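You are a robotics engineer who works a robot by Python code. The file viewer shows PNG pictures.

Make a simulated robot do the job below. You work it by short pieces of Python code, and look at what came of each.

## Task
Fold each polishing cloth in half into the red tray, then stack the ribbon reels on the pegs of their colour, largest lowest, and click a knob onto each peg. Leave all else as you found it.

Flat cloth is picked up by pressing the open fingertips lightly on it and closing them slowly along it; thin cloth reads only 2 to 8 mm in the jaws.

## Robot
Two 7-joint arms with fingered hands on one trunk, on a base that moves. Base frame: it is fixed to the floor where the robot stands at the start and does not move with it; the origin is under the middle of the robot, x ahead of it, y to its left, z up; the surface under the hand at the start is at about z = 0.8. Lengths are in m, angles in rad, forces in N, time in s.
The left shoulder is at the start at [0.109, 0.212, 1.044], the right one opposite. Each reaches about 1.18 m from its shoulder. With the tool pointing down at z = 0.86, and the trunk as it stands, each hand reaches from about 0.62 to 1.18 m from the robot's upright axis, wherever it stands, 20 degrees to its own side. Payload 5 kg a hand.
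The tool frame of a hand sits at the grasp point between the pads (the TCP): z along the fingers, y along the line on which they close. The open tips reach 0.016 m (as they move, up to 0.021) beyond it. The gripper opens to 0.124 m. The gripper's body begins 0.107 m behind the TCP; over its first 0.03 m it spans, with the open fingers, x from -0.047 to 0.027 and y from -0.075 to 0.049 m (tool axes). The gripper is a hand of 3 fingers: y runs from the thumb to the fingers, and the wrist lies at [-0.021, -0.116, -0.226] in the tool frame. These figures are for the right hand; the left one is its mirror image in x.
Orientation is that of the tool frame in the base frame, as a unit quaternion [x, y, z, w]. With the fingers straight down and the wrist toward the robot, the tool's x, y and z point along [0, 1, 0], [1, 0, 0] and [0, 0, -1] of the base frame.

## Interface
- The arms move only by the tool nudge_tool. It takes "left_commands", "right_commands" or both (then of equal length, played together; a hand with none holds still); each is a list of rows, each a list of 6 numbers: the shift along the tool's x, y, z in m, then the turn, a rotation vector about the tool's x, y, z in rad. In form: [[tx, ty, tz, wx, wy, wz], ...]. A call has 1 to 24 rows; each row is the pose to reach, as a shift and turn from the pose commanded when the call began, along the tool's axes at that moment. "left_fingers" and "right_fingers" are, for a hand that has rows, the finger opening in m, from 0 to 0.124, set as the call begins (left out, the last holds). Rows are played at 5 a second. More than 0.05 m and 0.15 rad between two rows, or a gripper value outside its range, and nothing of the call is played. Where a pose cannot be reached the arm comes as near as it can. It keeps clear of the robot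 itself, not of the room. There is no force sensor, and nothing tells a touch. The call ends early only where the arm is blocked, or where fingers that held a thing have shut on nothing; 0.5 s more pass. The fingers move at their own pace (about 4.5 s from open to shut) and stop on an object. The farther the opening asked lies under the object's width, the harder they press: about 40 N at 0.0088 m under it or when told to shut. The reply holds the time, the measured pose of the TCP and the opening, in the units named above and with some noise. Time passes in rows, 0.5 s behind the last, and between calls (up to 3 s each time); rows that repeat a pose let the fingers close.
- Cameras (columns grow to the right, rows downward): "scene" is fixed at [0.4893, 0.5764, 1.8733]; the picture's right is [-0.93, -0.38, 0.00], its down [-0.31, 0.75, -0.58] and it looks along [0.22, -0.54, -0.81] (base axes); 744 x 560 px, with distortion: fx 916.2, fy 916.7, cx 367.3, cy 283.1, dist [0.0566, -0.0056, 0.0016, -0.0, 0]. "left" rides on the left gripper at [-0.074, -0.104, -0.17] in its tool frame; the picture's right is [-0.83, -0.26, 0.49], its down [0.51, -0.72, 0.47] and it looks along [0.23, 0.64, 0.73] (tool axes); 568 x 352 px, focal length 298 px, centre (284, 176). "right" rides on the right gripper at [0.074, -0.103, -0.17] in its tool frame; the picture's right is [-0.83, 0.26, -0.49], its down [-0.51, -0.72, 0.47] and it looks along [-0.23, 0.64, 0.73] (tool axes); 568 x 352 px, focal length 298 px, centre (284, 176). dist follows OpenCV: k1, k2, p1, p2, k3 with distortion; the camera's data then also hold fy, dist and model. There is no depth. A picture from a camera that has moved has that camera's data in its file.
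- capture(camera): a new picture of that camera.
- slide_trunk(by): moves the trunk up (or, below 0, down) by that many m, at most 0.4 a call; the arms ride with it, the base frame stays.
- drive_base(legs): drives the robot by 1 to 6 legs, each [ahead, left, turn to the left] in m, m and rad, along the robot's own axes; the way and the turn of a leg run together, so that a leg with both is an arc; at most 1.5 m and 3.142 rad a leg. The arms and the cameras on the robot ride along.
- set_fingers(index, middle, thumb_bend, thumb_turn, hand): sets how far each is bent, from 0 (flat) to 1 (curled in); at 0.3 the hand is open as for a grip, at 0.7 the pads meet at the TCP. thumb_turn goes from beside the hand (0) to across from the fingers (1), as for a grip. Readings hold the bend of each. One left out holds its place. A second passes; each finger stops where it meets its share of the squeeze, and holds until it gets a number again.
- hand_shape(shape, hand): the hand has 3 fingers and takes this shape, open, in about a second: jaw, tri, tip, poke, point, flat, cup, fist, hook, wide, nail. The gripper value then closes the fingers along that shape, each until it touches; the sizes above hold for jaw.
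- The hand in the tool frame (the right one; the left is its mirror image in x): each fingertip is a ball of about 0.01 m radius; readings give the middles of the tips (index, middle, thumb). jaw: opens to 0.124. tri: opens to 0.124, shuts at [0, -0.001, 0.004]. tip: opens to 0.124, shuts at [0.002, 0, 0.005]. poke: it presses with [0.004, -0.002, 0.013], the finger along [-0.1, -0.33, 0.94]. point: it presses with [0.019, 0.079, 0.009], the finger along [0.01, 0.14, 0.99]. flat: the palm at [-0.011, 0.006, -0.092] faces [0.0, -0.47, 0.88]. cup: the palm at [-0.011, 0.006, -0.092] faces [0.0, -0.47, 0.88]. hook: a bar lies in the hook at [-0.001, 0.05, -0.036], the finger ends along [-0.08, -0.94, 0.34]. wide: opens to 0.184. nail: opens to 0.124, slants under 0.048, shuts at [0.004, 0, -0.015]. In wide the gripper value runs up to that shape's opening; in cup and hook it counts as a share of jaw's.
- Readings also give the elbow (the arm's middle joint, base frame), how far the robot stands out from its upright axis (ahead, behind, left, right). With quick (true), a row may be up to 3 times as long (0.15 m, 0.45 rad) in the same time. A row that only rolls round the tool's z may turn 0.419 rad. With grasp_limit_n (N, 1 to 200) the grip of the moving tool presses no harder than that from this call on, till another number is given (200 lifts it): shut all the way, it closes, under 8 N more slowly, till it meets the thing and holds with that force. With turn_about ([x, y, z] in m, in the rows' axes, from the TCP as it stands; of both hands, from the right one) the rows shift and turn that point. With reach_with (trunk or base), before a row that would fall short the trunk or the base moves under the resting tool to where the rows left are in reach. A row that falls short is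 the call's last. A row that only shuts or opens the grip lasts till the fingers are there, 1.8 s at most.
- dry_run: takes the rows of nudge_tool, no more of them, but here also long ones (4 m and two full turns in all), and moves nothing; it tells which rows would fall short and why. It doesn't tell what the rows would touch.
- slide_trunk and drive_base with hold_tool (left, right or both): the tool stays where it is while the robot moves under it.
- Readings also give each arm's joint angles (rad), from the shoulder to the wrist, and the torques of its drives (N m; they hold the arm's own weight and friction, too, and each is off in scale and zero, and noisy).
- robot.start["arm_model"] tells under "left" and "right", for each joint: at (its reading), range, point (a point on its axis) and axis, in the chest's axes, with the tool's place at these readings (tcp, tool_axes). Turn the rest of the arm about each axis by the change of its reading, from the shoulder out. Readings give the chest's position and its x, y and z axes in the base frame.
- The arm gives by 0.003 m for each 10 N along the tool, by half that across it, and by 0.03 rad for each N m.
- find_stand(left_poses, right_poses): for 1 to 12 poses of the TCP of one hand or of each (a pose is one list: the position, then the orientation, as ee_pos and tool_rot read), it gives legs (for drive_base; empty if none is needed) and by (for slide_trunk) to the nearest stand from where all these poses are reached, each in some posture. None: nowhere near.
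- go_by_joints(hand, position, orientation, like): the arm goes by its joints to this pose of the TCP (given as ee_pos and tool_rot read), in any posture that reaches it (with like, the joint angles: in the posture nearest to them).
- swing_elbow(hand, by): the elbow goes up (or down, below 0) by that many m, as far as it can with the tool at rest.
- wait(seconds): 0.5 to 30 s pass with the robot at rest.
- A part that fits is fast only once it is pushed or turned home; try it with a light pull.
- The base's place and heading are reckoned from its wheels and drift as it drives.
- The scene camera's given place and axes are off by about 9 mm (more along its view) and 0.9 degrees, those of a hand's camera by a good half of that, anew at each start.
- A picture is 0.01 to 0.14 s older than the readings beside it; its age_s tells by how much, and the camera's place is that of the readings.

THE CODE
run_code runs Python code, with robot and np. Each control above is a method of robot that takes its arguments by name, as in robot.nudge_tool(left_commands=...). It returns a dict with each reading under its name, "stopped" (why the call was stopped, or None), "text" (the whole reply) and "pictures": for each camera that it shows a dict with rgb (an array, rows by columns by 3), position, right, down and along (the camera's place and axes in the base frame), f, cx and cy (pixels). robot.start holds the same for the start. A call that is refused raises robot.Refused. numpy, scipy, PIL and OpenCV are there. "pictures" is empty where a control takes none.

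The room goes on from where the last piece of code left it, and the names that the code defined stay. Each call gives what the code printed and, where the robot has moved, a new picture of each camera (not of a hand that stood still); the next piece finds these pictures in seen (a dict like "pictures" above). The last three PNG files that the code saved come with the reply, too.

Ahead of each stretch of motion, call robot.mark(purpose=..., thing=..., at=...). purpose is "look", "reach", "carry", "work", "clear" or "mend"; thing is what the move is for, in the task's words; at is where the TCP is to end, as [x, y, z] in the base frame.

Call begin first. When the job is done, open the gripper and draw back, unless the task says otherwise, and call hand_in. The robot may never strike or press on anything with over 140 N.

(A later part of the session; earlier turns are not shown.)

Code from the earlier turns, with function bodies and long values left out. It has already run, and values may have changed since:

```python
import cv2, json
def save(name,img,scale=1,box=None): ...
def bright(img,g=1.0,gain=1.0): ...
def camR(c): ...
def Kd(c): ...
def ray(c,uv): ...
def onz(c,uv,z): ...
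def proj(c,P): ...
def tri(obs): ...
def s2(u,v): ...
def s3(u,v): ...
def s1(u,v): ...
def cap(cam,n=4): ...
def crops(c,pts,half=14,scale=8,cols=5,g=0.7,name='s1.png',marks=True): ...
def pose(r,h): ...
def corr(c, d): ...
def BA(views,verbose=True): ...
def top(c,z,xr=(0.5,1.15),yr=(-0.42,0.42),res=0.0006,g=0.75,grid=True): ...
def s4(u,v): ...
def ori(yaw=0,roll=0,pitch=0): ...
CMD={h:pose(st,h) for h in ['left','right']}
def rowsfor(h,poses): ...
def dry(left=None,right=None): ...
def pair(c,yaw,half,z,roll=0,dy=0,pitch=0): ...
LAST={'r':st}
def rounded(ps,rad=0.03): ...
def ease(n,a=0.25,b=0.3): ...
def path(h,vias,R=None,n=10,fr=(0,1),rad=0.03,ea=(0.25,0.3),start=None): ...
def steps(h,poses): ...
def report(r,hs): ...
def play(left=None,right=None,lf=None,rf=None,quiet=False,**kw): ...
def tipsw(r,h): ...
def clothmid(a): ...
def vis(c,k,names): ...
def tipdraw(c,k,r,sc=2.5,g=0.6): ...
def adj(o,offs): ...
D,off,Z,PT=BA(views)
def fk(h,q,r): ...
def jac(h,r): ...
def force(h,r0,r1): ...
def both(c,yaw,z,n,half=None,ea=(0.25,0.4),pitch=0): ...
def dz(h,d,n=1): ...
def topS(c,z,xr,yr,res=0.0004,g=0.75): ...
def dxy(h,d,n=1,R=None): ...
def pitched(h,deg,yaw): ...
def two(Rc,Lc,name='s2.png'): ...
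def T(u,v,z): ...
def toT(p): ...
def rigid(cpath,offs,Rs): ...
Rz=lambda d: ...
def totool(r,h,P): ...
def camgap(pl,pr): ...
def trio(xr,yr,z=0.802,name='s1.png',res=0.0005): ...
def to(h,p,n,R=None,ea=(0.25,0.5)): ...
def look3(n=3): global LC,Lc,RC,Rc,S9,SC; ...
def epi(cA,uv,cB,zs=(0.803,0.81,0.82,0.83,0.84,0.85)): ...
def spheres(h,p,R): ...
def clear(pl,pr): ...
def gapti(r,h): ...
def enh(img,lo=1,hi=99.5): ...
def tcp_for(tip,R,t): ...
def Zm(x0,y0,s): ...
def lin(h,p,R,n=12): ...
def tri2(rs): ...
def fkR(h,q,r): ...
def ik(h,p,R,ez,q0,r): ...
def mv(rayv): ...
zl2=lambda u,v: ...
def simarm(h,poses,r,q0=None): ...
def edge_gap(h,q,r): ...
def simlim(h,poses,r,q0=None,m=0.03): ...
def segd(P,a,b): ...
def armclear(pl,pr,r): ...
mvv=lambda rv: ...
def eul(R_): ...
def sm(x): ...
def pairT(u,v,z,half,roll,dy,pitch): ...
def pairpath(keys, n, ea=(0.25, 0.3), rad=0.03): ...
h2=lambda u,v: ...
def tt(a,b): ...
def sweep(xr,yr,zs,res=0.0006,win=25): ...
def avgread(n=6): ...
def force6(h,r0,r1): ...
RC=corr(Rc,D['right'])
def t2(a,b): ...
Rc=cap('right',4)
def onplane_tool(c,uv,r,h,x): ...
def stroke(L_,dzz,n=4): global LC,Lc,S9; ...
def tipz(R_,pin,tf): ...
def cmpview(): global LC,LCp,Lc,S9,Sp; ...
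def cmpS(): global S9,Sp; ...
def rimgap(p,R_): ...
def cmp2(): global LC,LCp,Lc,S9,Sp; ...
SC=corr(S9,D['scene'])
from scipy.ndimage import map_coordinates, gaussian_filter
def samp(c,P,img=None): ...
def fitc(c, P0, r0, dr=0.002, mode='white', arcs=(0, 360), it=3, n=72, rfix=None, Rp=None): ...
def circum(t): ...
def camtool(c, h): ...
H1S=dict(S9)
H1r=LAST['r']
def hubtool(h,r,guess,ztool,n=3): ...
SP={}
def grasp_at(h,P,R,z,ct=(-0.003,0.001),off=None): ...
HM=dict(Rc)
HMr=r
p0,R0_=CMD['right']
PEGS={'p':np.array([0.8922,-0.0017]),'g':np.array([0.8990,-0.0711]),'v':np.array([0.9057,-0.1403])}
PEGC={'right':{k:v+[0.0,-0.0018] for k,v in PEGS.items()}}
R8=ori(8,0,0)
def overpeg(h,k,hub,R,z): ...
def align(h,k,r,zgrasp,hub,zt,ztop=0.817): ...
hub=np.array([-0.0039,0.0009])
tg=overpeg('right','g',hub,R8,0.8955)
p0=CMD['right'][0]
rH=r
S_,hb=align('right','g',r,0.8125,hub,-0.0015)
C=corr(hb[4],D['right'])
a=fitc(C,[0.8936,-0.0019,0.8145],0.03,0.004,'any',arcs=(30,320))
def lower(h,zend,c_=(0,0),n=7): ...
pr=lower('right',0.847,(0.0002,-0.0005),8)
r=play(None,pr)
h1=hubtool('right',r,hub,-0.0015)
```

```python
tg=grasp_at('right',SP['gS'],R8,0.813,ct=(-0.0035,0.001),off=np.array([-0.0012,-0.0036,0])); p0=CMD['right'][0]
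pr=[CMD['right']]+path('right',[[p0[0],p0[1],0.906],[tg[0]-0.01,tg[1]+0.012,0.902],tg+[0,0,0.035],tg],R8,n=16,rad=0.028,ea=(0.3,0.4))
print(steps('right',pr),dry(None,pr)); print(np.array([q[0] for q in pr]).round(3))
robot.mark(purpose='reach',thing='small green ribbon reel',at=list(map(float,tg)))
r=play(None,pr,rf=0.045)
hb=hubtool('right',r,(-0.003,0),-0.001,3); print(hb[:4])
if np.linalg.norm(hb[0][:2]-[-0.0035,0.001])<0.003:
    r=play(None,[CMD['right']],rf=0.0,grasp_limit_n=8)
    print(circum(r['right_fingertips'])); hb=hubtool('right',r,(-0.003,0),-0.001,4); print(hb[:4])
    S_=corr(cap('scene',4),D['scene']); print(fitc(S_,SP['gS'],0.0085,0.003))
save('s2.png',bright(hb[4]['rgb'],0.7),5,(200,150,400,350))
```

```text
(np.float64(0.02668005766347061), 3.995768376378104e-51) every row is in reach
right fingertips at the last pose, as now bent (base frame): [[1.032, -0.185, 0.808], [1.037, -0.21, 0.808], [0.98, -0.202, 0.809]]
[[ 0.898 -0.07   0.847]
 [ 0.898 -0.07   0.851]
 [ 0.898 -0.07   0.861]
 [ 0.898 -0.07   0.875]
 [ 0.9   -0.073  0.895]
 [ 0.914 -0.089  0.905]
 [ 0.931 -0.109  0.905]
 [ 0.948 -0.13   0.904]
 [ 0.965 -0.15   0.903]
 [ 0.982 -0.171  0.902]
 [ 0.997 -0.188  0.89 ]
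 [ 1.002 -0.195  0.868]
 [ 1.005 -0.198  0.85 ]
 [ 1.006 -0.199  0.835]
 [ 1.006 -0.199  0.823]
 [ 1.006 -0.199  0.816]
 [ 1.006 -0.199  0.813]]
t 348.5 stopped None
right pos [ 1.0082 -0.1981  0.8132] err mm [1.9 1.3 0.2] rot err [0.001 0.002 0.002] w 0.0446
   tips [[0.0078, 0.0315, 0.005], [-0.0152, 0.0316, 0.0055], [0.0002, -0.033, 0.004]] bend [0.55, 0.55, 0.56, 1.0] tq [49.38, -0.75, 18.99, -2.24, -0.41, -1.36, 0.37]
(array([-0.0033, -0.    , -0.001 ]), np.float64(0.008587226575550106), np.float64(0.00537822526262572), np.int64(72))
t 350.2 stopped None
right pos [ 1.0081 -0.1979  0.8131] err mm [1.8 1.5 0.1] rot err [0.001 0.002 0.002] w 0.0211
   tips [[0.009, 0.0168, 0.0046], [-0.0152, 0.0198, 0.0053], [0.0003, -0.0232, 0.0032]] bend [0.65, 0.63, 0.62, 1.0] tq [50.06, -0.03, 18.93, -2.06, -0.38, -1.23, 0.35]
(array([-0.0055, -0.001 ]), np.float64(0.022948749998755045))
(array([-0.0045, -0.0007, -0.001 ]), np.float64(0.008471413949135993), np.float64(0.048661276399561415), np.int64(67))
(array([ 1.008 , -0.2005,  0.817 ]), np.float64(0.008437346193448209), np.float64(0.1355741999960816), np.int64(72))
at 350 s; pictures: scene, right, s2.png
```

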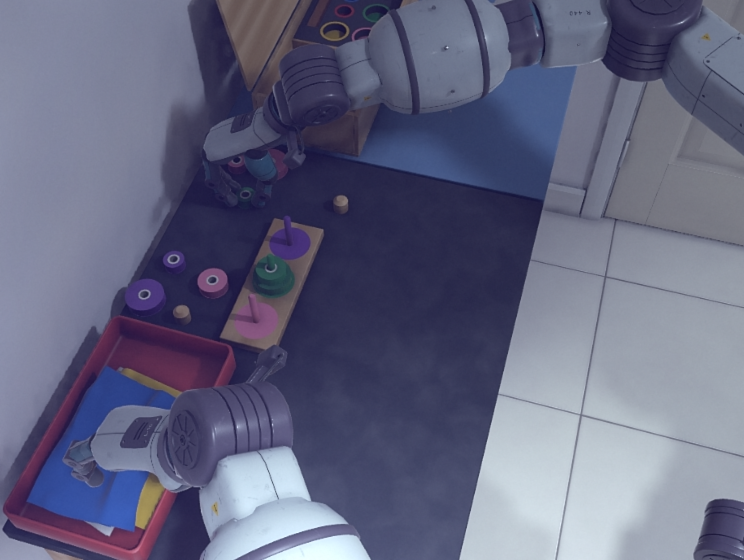

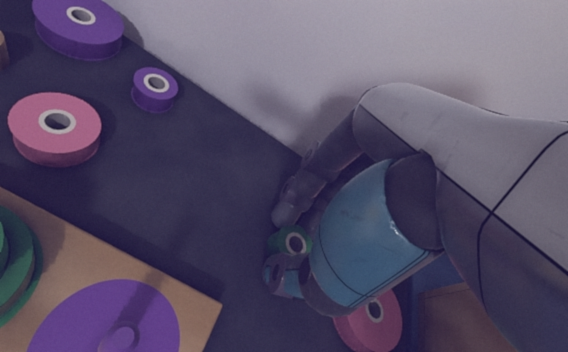

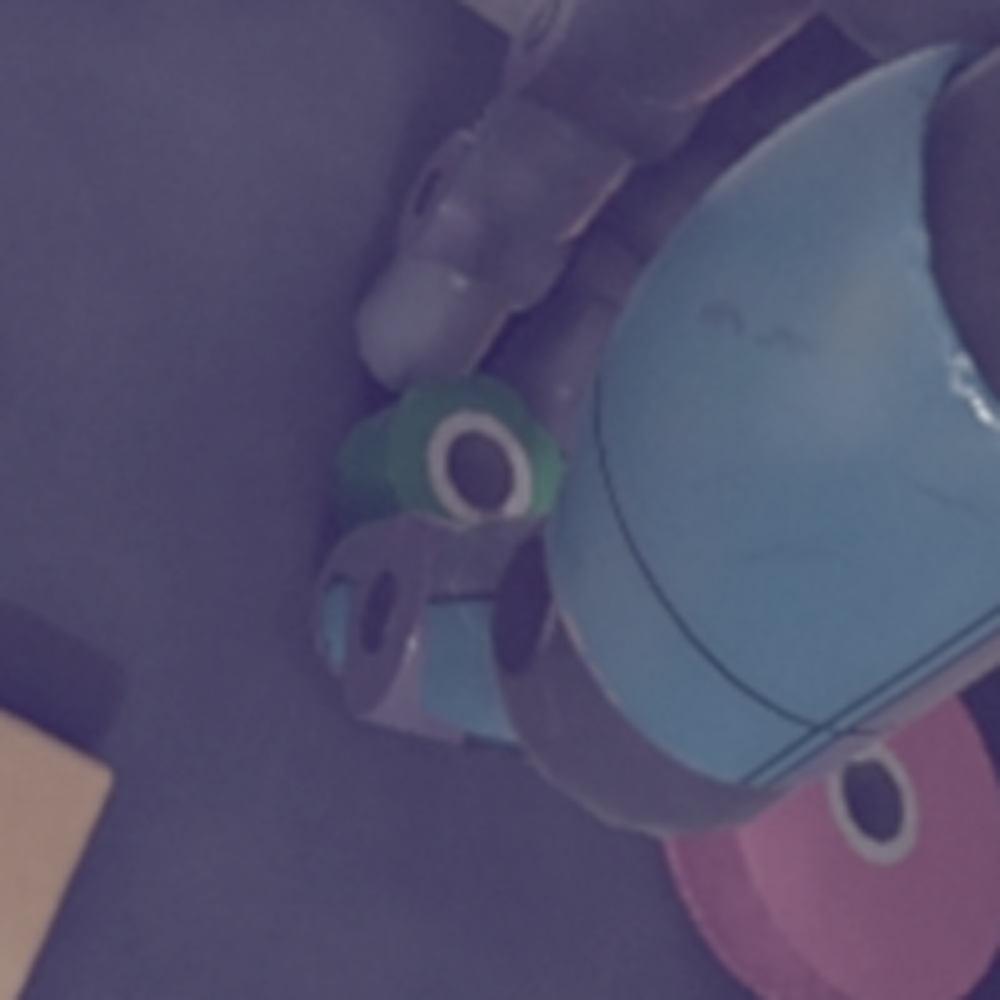

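```python
hub=np.array([-0.0046,-0.0007]); tg=overpeg('right','g',hub,R8,0.896); p0=CMD['right'][0]
pr=path('right',[[p0[0],p0[1],0.909],[tg[0]+0.014,tg[1]-0.017,0.907],tg],R8,n=14,rad=0.04,ea=(0.3,0.4))
print(steps('right',pr)); print(np.array([q[0] for q in pr]).round(3))
robot.mark(purpose='carry',thing='small green ribbon reel',at=[float(tg[0]),float(tg[1]),0.864])
r=play(None,pr); rH=r
S_,hb=align('right','g',r,0.8131,hub,-0.001)
save('s2.png',bright(hb[4]['rgb'],0.7),5,(150,150,400,350))
```

```text
(np.float64(0.026898840083386978), 0.0)
[[ 1.006 -0.199  0.818]
 [ 1.006 -0.199  0.828]
 [ 1.006 -0.199  0.845]
 [ 1.006 -0.199  0.868]
 [ 1.003 -0.195  0.894]
 [ 0.989 -0.178  0.907]
 [ 0.972 -0.157  0.908]
 [ 0.955 -0.136  0.908]
 [ 0.938 -0.116  0.908]
 [ 0.924 -0.099  0.907]
 [ 0.914 -0.086  0.904]
 [ 0.906 -0.076  0.901]
 [ 0.901 -0.071  0.898]
 [ 0.899 -0.068  0.896]]
t 353.3 stopped None
right pos [ 0.8996 -0.0672  0.8957] err mm [ 0.5  1.  -0.3] rot err [ 0.002 -0.001  0.002] w 0.0215
   tips [[0.0098, 0.015, 0.004], [-0.0154, 0.02, 0.0051], [0.0011, -0.0221, 0.003]] bend [0.68, 0.63, 0.62, 1.0] tq [46.06, -0.48, 20.3, -4.15, -0.73, -0.88, 0.34]
scene hub-peg mm [-0.2 -2.3] r 0.0084 e 0.01 72
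hub in tool [-0.0068 -0.0004 -0.001 ] 0.0083 0.01 65
told hub - scene peg mm [ 1.1 -2.9]
at 353 s; pictures: scene, right, s2.png
```

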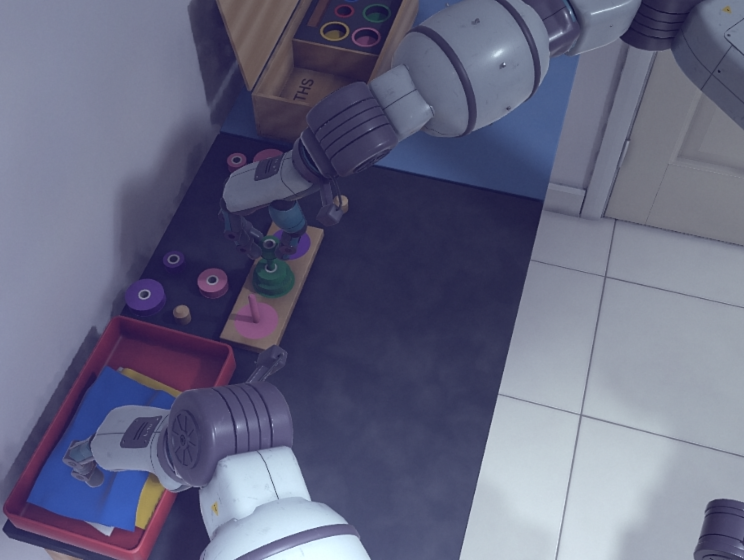

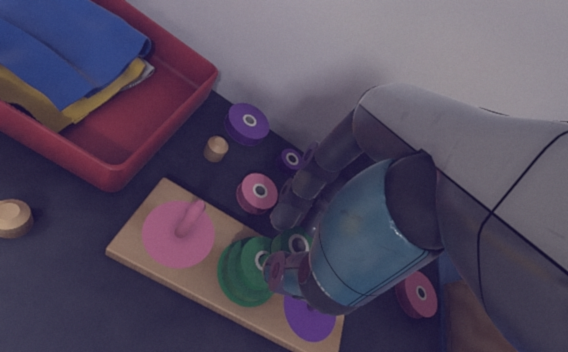

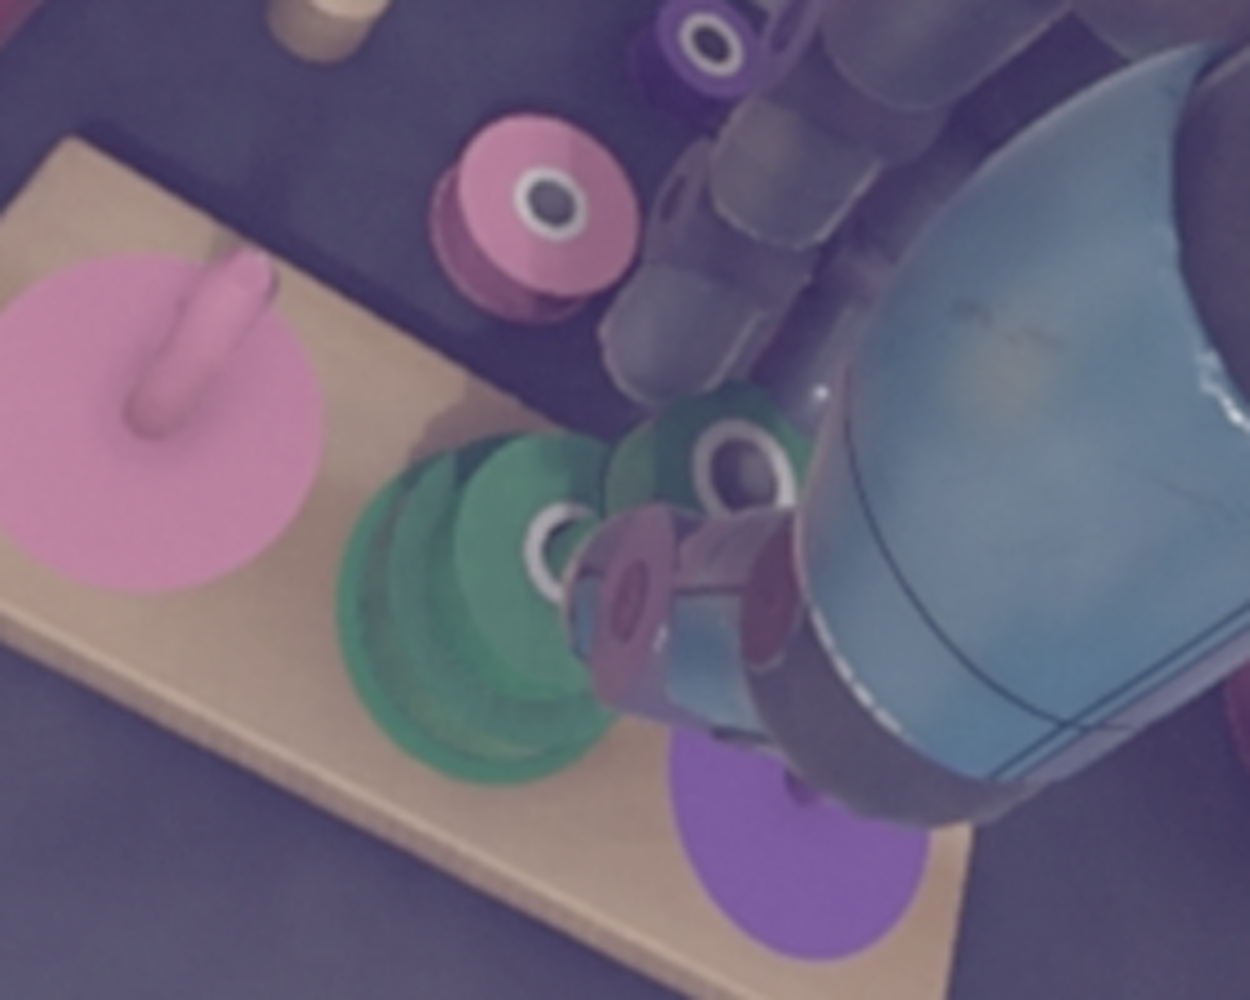

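```python
p,R=pose(r,'right'); C=corr(cap('right',8),D['right']); S_=corr(cap('scene',8),D['scene'])
Ph=p+R@hb[0]
def edgepts(c,P,r0,dr,mode='white',arcs=(0,360),n=72):
    an=np.radians(np.linspace(arcs[0],arcs[1],n,endpoint=False)); rs=np.linspace(r0-dr,r0+dr,81)
    U=np.stack([np.cos(an),np.sin(an),0*an],1); Q=P+U[:,None,:]*rs[None,:,None]; v=samp(c,Q)
    g=-np.gradient(v.min(-1),axis=1) if mode=='white' else np.linalg.norm(np.gradient(v,axis=1),axis=-1)
    g=gaussian_filter(g,(0,2)); j=g.argmax(1); return an,rs[j],g.max(1)
for c,P,k in [(C,Ph,'R'),(S_,np.r_[PEGS['g']+[-0.0002,-0.0023],0.8996],'S')]:
    an,rr,w=edgepts(c,P,0.0085,0.002); print(k,(rr[::4]*1000).round(1))
ims=[top(C,Ph[2],(Ph[0]-0.03,Ph[0]+0.03),(Ph[1]-0.03,Ph[1]+0.03),0.0001,0.55,False),top(S_,0.8996,(0.8988-0.03,0.8988+0.03),(-0.0734-0.03,-0.0734+0.03),0.0001,0.55,False),
     top(C,Ph[2]-0.0165,(Ph[0]-0.03,Ph[0]+0.03),(Ph[1]-0.03,Ph[1]+0.03),0.0001,0.55,False),top(S_,0.8996-0.0165,(0.8988-0.03,0.8988+0.03),(-0.0734-0.03,-0.0734+0.03),0.0001,0.55,False)]
ims=[im[:600,:600].copy() for im in ims]
for im in ims:
    cv2.circle(im,(300,300),85,(255,0,0),1); cv2.circle(im,(300,300),150,(255,0,0),1)
save('s1.png',np.vstack([np.hstack(ims[:2]),np.hstack(ims[2:])]))
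```

```text
R [ 8.2  8.2  8.2  8.2  8.2  8.3  8.2  8.6  8.5  7.7  6.6 10.5  8.6  8.3  8.7  8.5  8.4  8.3]
S [8.2 8.5 8.5 8.5 8.5 8.6 8.7 8.3 8.5 8.4 8.8 8.4 8.5 8.4 8.5 8.5 8.3 8.4]
at 353 s; pictures: s1.png
```

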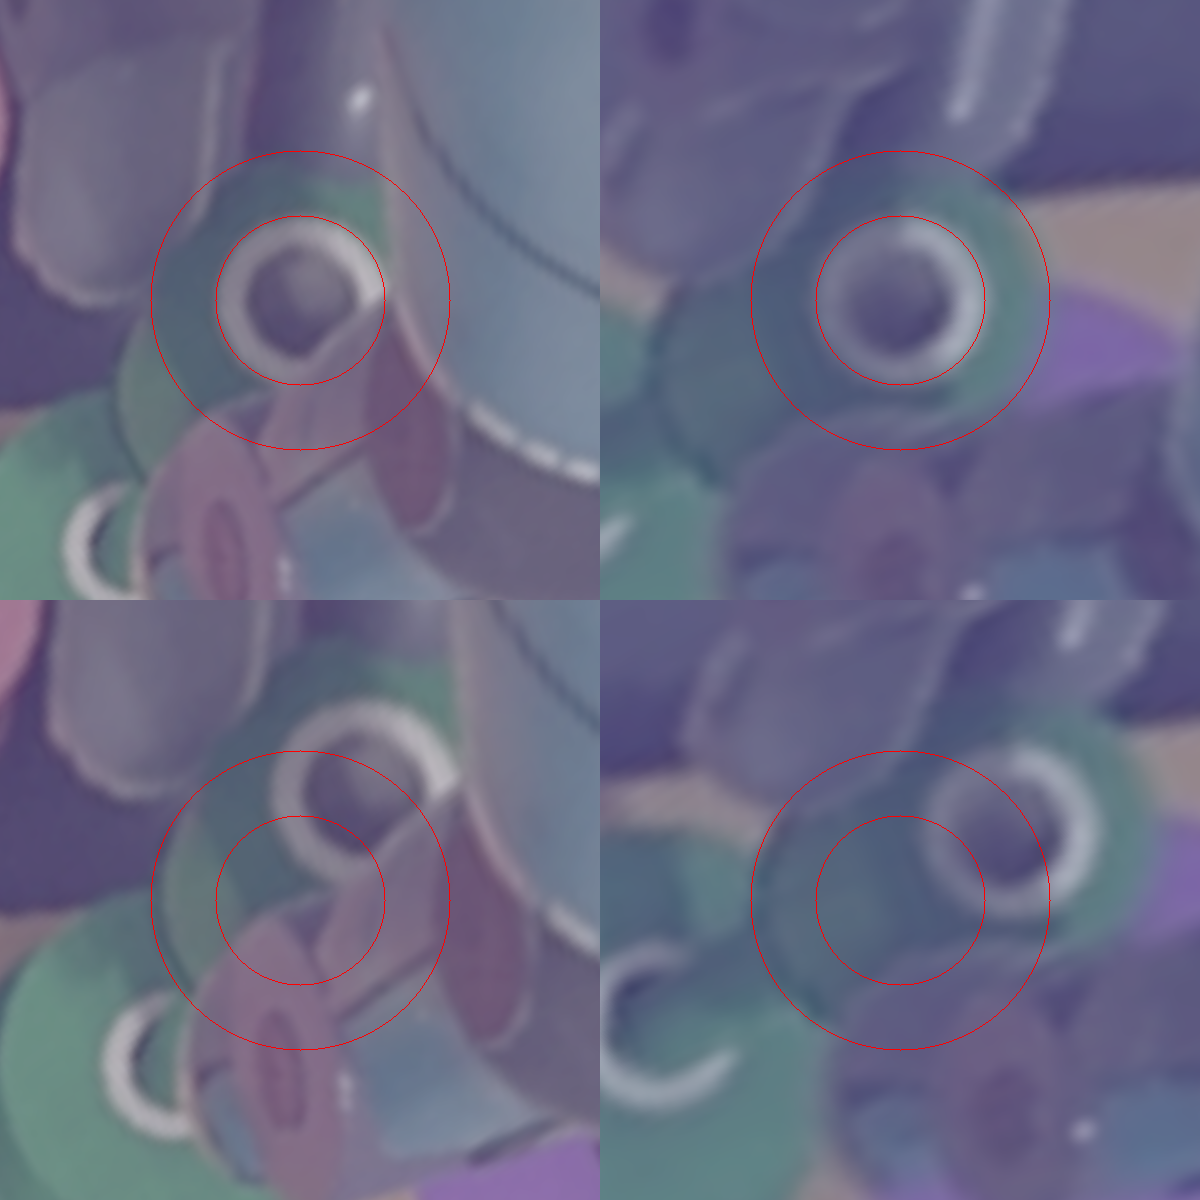

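```python
p0,R0_=CMD['right']; c_=np.array([0.0,0.0022,0])
pr=[(p0+c_+[0,0,-d],R0_) for d in [0.001,0.0035,0.008,0.0135]]
r=play(None,pr)
h1=hubtool('right',r,hb[0][:2],-0.001); F=force('right',rH,r); print(h1[:4], F.round(1))
if np.linalg.norm(h1[0]-hb[0])<0.0015 and abs(F[2])<3:
    r=play(None,to('right',CMD['right'][0]*[1,1,0]+[0,0,0.864],3,ea=(0.3,0.5)))
    h1=hubtool('right',r,hb[0][:2],-0.001); F=force('right',rH,r); print(h1[:4], F.round(1))
save('s2.png',bright(h1[4]['rgb'],0.7),5,(150,150,400,350))
```

```text
t 354.5 stopped None
right pos [ 0.9    -0.065   0.8826] err mm [0.9 1.  0.1] rot err [0.003 0.003 0.002] w 0.0205
   tips [[0.0085, 0.0154, 0.0047], [-0.0166, 0.0208, 0.005], [0.0011, -0.0221, 0.003]] bend [0.67, 0.64, 0.62, 1.0] tq [45.48, 0.45, 20.49, -3.76, -0.78, -1.02, 0.32]
(array([-0.0069, -0.0005, -0.001 ]), np.float64(0.008481180563436278), np.float64(0.14045909079766528), np.int64(61)) [-0.3  0.1  0.3]
t 355.4 stopped None
right pos [ 0.9001 -0.0655  0.8641] err mm [1.  0.5 0.1] rot err [0.003 0.    0.002] w 0.0205
   tips [[0.0085, 0.0154, 0.0047], [-0.0166, 0.0208, 0.005], [0.0011, -0.0221, 0.003]] bend [0.67, 0.64, 0.62, 1.0] tq [45.72, 0.4, 20.53, -2.8, -0.81, -1.05, 0.36]
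(array([-0.0068, -0.0006, -0.001 ]), np.float64(0.008535333226431387), np.float64(0.14970027415647097), np.int64(57)) [ 0.4 -0.  -0.1]
at 355 s; pictures: scene, right, s2.png
```

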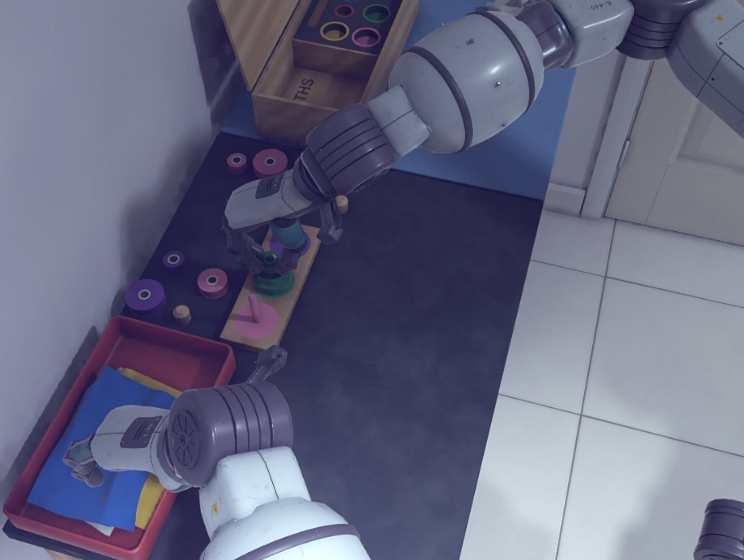

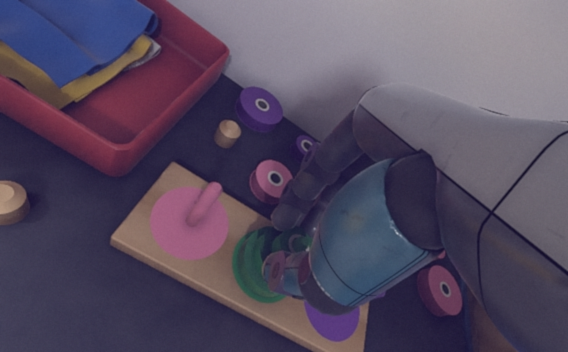

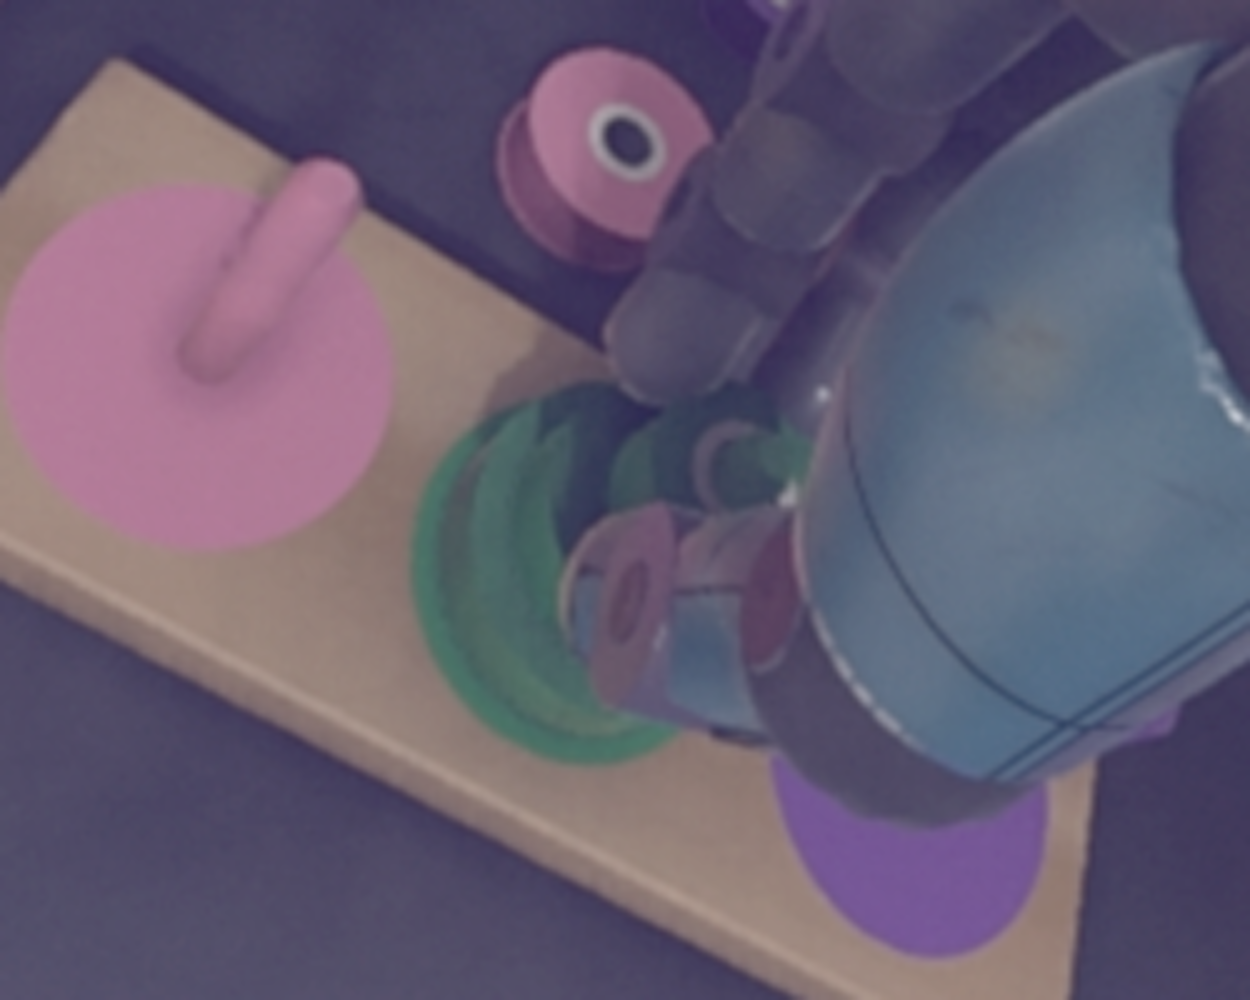

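```python
def side(c,r,h,x,yr=(-0.11,0.11),zr=(-0.17,0.03),res=0.0003,g=0.6):
    p,R=pose(r,h); ys=np.arange(yr[0],yr[1],res); zs=np.arange(zr[0],zr[1],res); Y,Zz=np.meshgrid(ys,zs)
    P=p+np.stack([np.full(Y.size,x),Y.ravel(),Zz.ravel()],1)@R.T
    uv=proj(c,P).reshape(Y.shape+(2,)).astype(np.float32)
    im=cv2.remap(bright(c['rgb'],g),uv[...,0],uv[...,1],cv2.INTER_CUBIC)
    for y in np.arange(-0.1,0.101,0.02):
        cv2.putText(im,'%d'%round(y*1000),(int((y-yr[0])/res)-10,12),0,0.4,(255,255,0),1)
        for z in np.arange(-0.16,0.021,0.02):
            cv2.drawMarker(im,(int((y-yr[0])/res),int((z-zr[0])/res)),(0,255,255),cv2.MARKER_CROSS,5,1)
            cv2.putText(im,'%d'%round(z*1000),(0,int((z-zr[0])/res)+4),0,0.4,(255,255,0),1)
    return im
save('s1.png',np.hstack([side(corr(H1S,D['scene']),H1r,'right',0.015),side(corr(HM,D['right']),HMr,'right',0.015)]))
```

```text
at 355 s; pictures: s1.png
```

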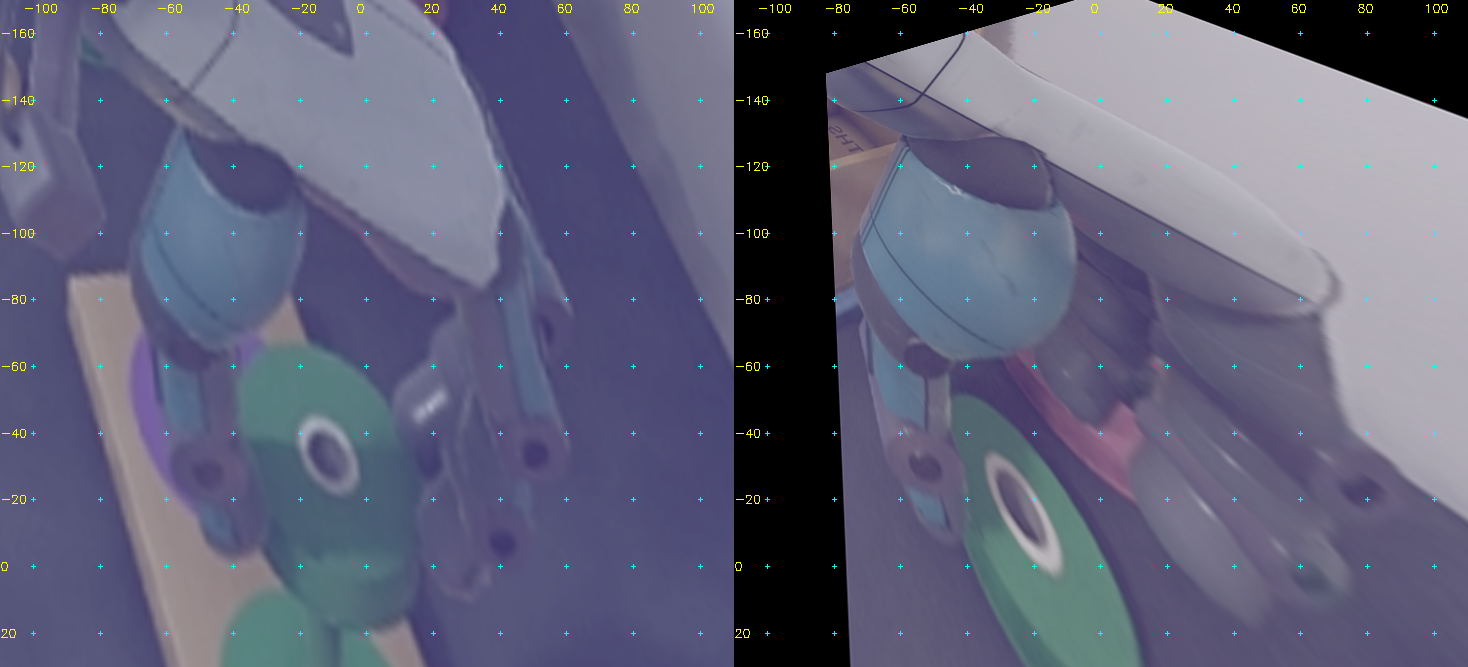

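```python
Rp=ori(-29,0,0); tg=grasp_at('right',SP['pL'],Rp,0.838,ct=(-0.0035,0.002),off=np.array([-0.0015,-0.003,0])); p0=CMD['right'][0]
pr=[CMD['right']]+path('right',[[p0[0],p0[1],0.908],[tg[0]-0.012,tg[1]+0.025,0.903],tg+[0,0,0.022],tg],Rp,n=16,fr=(0.15,0.7),rad=0.028,ea=(0.3,0.35))
print(steps('right',pr),dry(None,pr)); print(np.array([q[0] for q in pr]).round(3))
q=simlim('right',pr,LAST['r'])[-1]; print(q.round(2),fk('right',q,LAST['r'])[1][3],edge_gap('right',q,LAST['r']),clear([CMD['left']]*len(pr),pr))
robot.mark(purpose='reach',thing='large pink ribbon reel',at=[float(tg[0]),float(tg[1]),0.813])
r=play(None,pr,rf=0.056)
look3(4); save('s2.png',bright(Rc['rgb'],0.7),2.5); save('s1.png',top(SC,0.817,(0.8,1.15),(-0.42,0.1),0.0004,0.8))
p,R=pose(r,'right')
for nm in ['pL','pS']:
    a=fitc(RC,SP[nm]+[0.001,-0.002,-0.003],0.0085,0.003); print(nm,a,R.T@(a[0]-p))
```

```text
(np.float64(0.027500850162174333), 0.10576465427899034) every row is in reach
right fingertips at the last pose, as now bent (base frame): [[1.02, -0.273, 0.833], [1.012, -0.296, 0.834], [0.984, -0.261, 0.835]]
[[ 0.899 -0.066  0.864]
 [ 0.899 -0.066  0.868]
 [ 0.899 -0.066  0.878]
 [ 0.9   -0.068  0.893]
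 [ 0.906 -0.081  0.906]
 [ 0.918 -0.104  0.907]
 [ 0.93  -0.129  0.906]
 [ 0.942 -0.154  0.906]
 [ 0.954 -0.178  0.905]
 [ 0.966 -0.203  0.904]
 [ 0.978 -0.228  0.903]
 [ 0.989 -0.25   0.895]
 [ 0.996 -0.264  0.879]
 [ 0.999 -0.271  0.863]
 [ 1.001 -0.274  0.85 ]
 [ 1.001 -0.274  0.842]
 [ 1.001 -0.274  0.838]]
[ 2.43  0.62 -1.86  1.28 -1.99  1.21 -1.86] [ 0.5114 -0.4634  1.1112] 0.273 (np.float64(0.1814), 3, 0, 0)
t 360.5 stopped None
right pos [ 1.0022 -0.2725  0.8379] err mm [ 1.4  1.9 -0.1] rot err [0.003 0.002 0.001] w 0.0545
   tips [[0.0082, 0.0377, 0.0049], [-0.0142, 0.0368, 0.0049], [-0.0006, -0.0389, 0.0041]] bend [0.52, 0.52, 0.54, 1.0] tq [50.22, -0.66, 17.9, -3.15, -1.01, -0.59, 0.4]
pL (array([ 1.003 , -0.2784,  0.814 ]), np.float64(0.008545252661052511), np.float64(0.007981146057516562), np.int64(72)) [-0.0048  0.0037  0.0239]
pS (array([ 1.0528, -0.2615,  0.814 ]), np.float64(0.008505912796410912), np.float64(0.01174598171814565), np.int64(72)) [0.034  0.0391 0.0238]
at 361 s; pictures: scene, right, s2.png, s1.png
```

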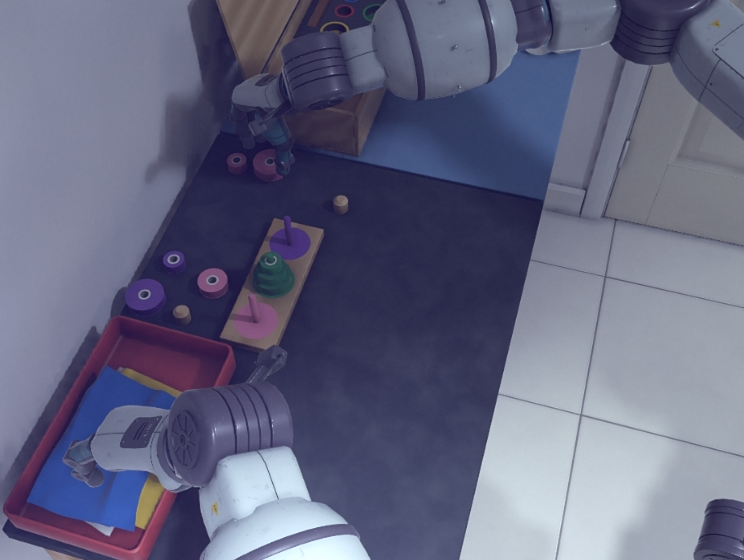

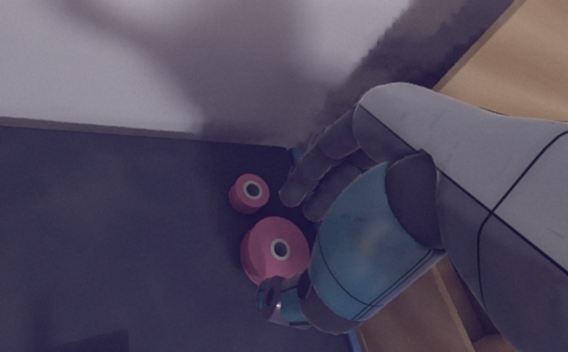

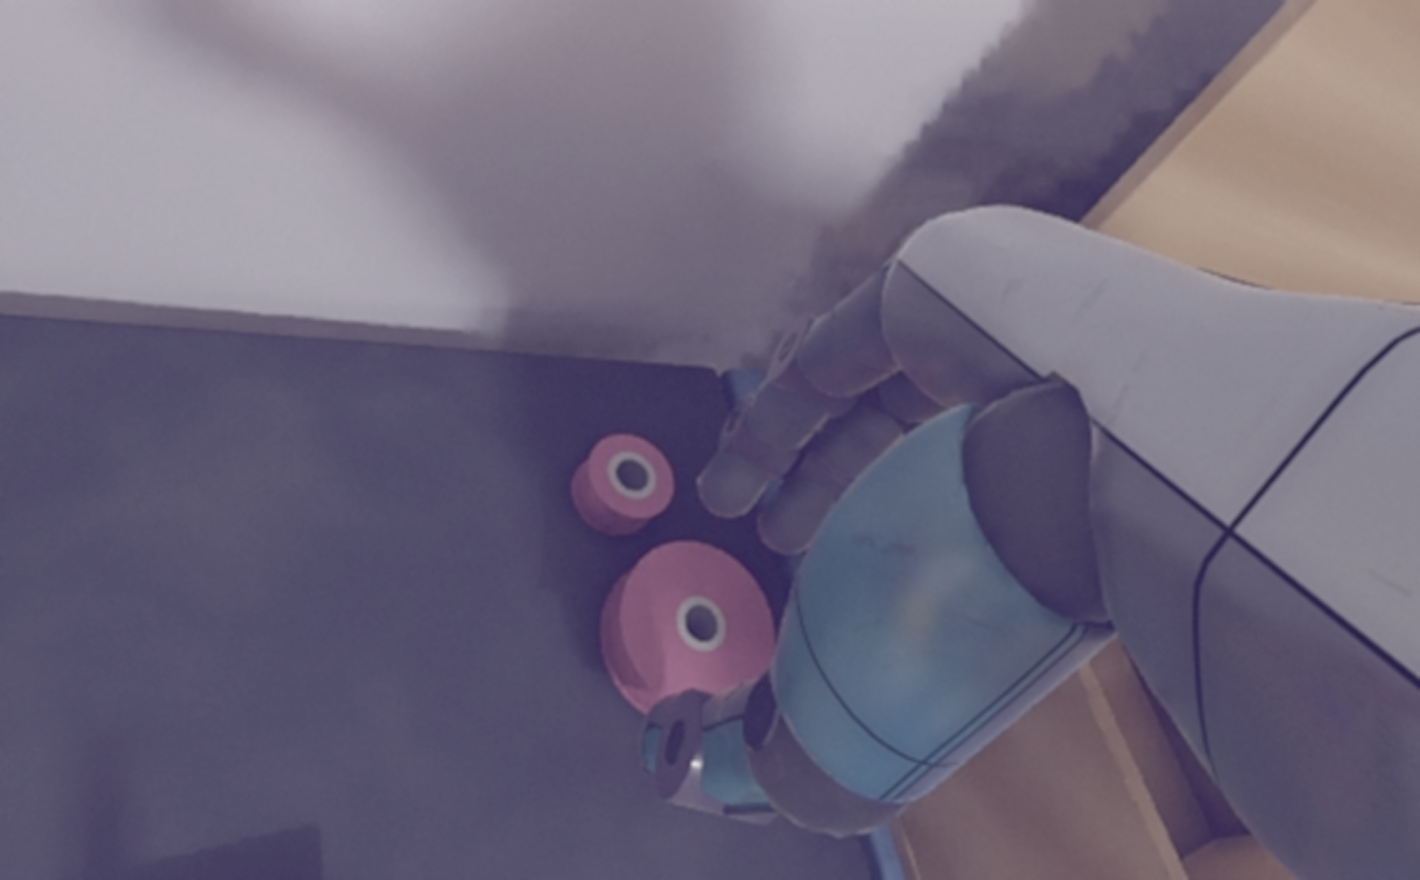

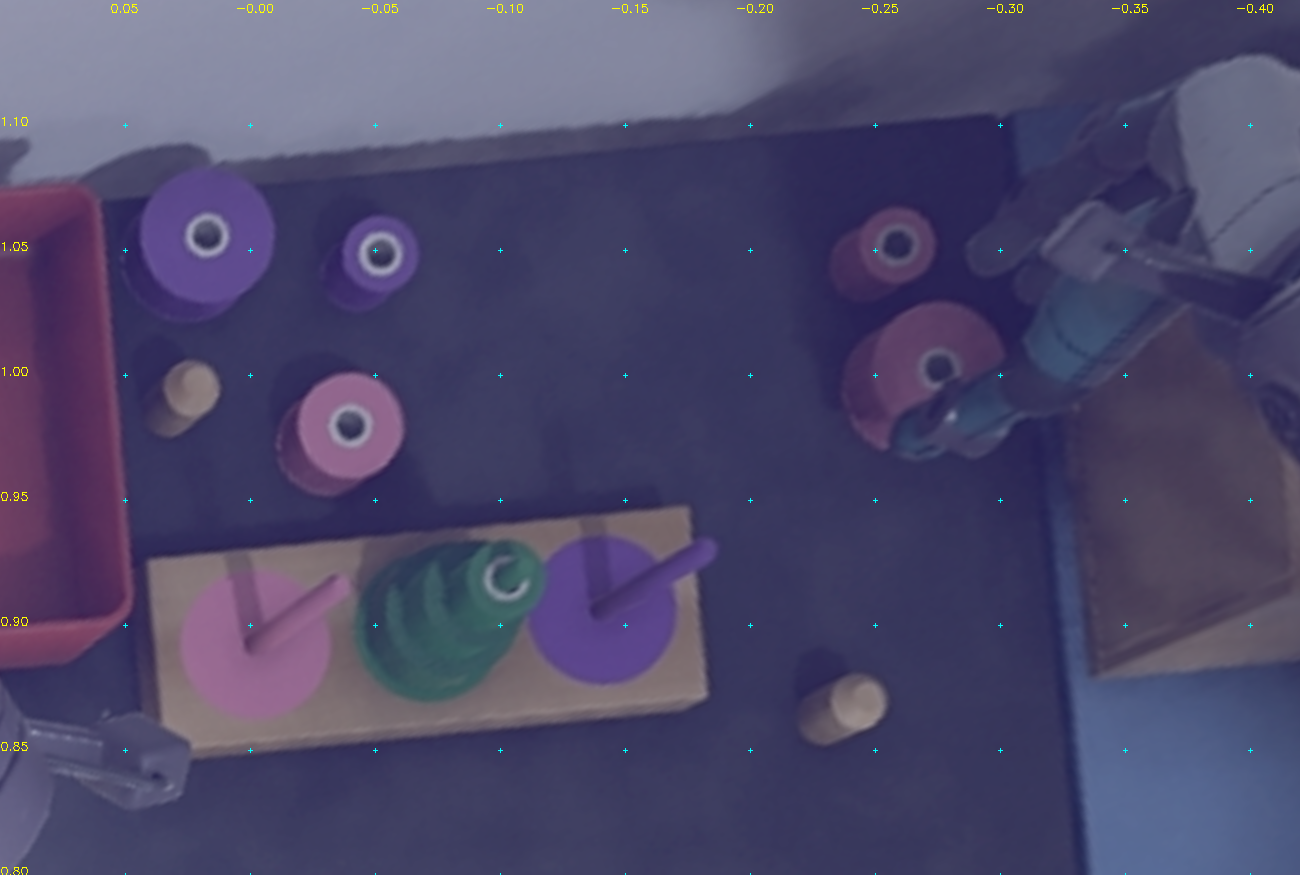

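```python
rH=r; p0,R0_=CMD['right']; tg=p0+R0_@np.array([-0.0012,0.0033,0]); tg[2]=0.813
pr=path('right',[[tg[0],tg[1],0.835],tg],n=5,rad=0.003,ea=(0.35,0.5))
r=play(None,pr); print(force('right',rH,r).round(1))
hb=hubtool('right',r,(-0.003,0),-0.001,3); print(hb[:4])
if np.linalg.norm(hb[0][:2]-[-0.0035,0.001])<0.003:
    r=play(None,[CMD['right']],rf=0.0,grasp_limit_n=8)
    print(circum(r['right_fingertips'])); hb=hubtool('right',r,(-0.003,0),-0.001,4); print(hb[:4])
    S_=corr(cap('scene',4),D['scene']); print(fitc(S_,SP['pL'],0.0085,0.003),fitc(S_,SP['pS'],0.0085,0.003))
save('s2.png',bright(hb[4]['rgb'],0.7),5,(200,150,400,350))
```

```text
t 362.0 stopped None
right pos [ 1.0047 -0.2756  0.813 ] err mm [1.6 1.4 0. ] rot err [0.004 0.    0.001] w 0.0545
   tips [[0.0082, 0.0377, 0.0049], [-0.0142, 0.0368, 0.0049], [-0.0006, -0.0389, 0.0041]] bend [0.52, 0.52, 0.54, 1.0] tq [50.0, -0.51, 17.89, -3.16, -1.06, -0.65, 0.38]
[-0.4  0.1  0.3]
(array([-0.0032, -0.0004, -0.001 ]), np.float64(0.00856119823240227), np.float64(0.007894136516081035), np.int64(72))
t 363.2 stopped None
right pos [ 1.0047 -0.2755  0.8127] err mm [ 1.6  1.5 -0.3] rot err [0.004 0.    0.001] w 0.0472
   tips [[0.0084, 0.0324, 0.0047], [-0.0168, 0.0341, 0.0048], [0.0, -0.0333, 0.0032]] bend [0.55, 0.55, 0.55, 1.0] tq [49.64, -0.93, 18.11, -3.91, -0.97, -0.65, 0.36]
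(array([-0.0064,  0.0009]), np.float64(0.03479331446289409))
(array([-0.0034,  0.0011, -0.001 ]), np.float64(0.008526683360681282), np.float64(0.006731482219792147), np.int64(72))
(array([ 1.004 , -0.2764,  0.817 ]), np.float64(0.008562086648916816), np.float64(0.2818612951531497), np.int64(72)) (array([ 1.0522, -0.2589,  0.817 ]), np.float64(0.008667294468380243), np.float64(0.16498844744070906), np.int64(72))
at 363 s; pictures: scene, right, s2.png
```

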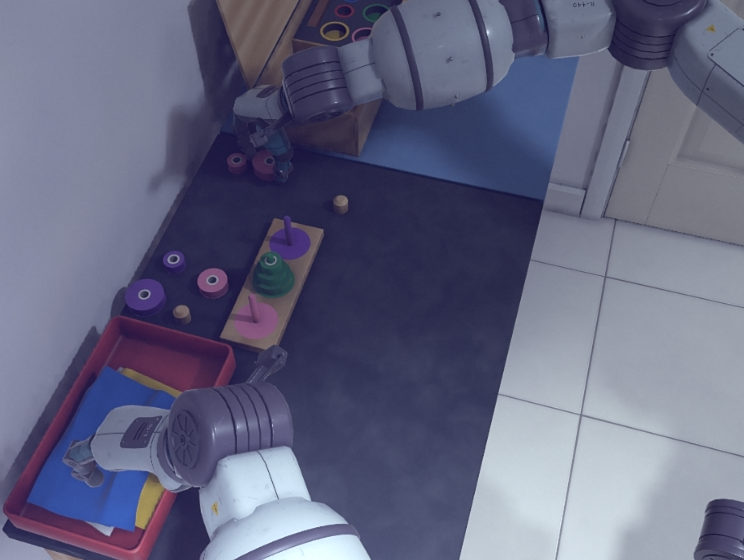

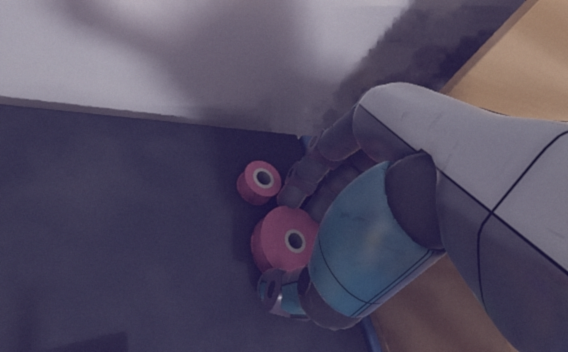

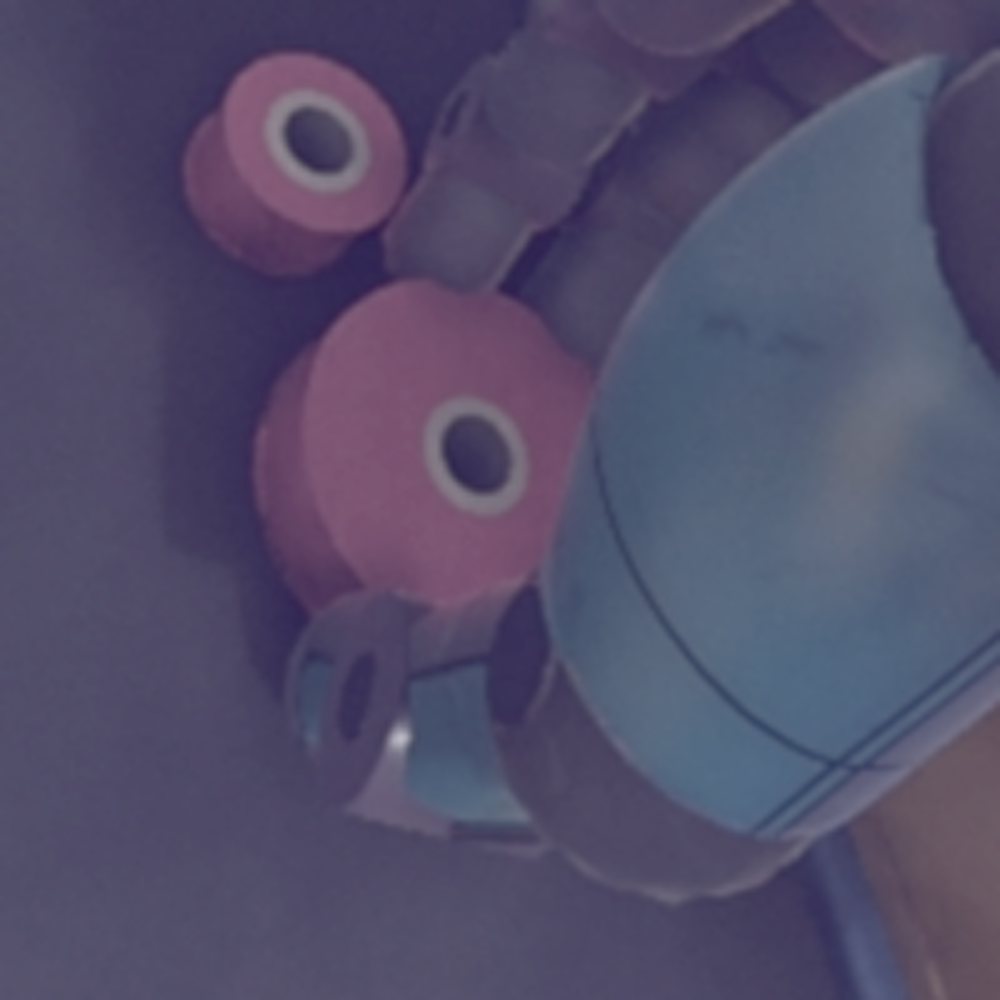

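```python
hub=np.array([-0.0036,0.0011]); tg=overpeg('right','p',hub,R8,0.896); p0=CMD['right'][0]
pr=path('right',[[p0[0],p0[1],0.85],[p0[0]-0.003,p0[1]+0.012,0.909],[tg[0]+0.012,tg[1]-0.02,0.908],tg],R8,n=16,fr=(0.25,0.85),rad=0.04,ea=(0.3,0.35))
print(steps('right',pr),dry(None,pr),clear([CMD['left']]*len(pr),pr),armclear([CMD['left']],[pr[-1]],LAST['r'])); print(np.array([q[0] for q in pr]).round(3))
robot.mark(purpose='carry',thing='large pink ribbon reel',at=[float(tg[0]),float(tg[1]),0.831])
r=play(None,pr); rH=r
S_,hb=align('right','p',r,0.8128,hub,-0.001)
C=corr(hb[4],D['right'])
a=fitc(C,[0.8936,-0.0019,0.8145],0.03,0.004,'any',arcs=(30,200)); print('pink disc',a)
save('s2.png',bright(hb[4]['rgb'],0.7),5,(150,150,400,350))
```

```text
(np.float64(0.033846482836032636), 0.09695093308907445) every row is in reach
right fingertips at the last pose, as now bent (base frame): [[0.922, 0.015, 0.891], [0.927, -0.01, 0.891], [0.859, -0.004, 0.893]] (np.float64(0.1137), 15, 0, 0) (np.float64(0.154), np.float64(0.243), array([ 0.53, -0.41,  1.15]))
[[ 1.003 -0.277  0.818]
 [ 1.003 -0.277  0.83 ]
 [ 1.003 -0.276  0.849]
 [ 1.002 -0.272  0.874]
 [ 0.997 -0.258  0.901]
 [ 0.985 -0.228  0.909]
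 [ 0.973 -0.196  0.909]
 [ 0.96  -0.165  0.909]
 [ 0.948 -0.134  0.908]
 [ 0.935 -0.102  0.908]
 [ 0.923 -0.072  0.908]
 [ 0.913 -0.046  0.908]
 [ 0.904 -0.026  0.906]
 [ 0.897 -0.012  0.902]
 [ 0.893 -0.004  0.898]
 [ 0.891 -0.     0.896]]
t 366.9 stopped None
right pos [0.8912 0.0017 0.896 ] err mm [0.6 1.8 0. ] rot err [ 0.002 -0.001  0.002] w 0.0465
   tips [[0.0084, 0.0324, 0.0047], [-0.0168, 0.0341, 0.0048], [-0.0016, -0.033, 0.002]] bend [0.56, 0.55, 0.55, 1.0] tq [46.78, 1.42, 20.51, -4.19, -0.79, -0.9, 0.31]
scene hub-peg mm [-1.2  0.3] r 0.0084 e 0.13 72
hub in tool [-0.0038  0.001  -0.001 ] 0.0086 0.14 72
told hub - scene peg mm [ 0.5 -0.3]
pink disc (array([ 0.8939, -0.0021,  0.8145]), np.float64(0.030307221988322502), np.float64(0.010367518046791938), np.int64(72))
at 367 s; pictures: scene, right, s2.png
```

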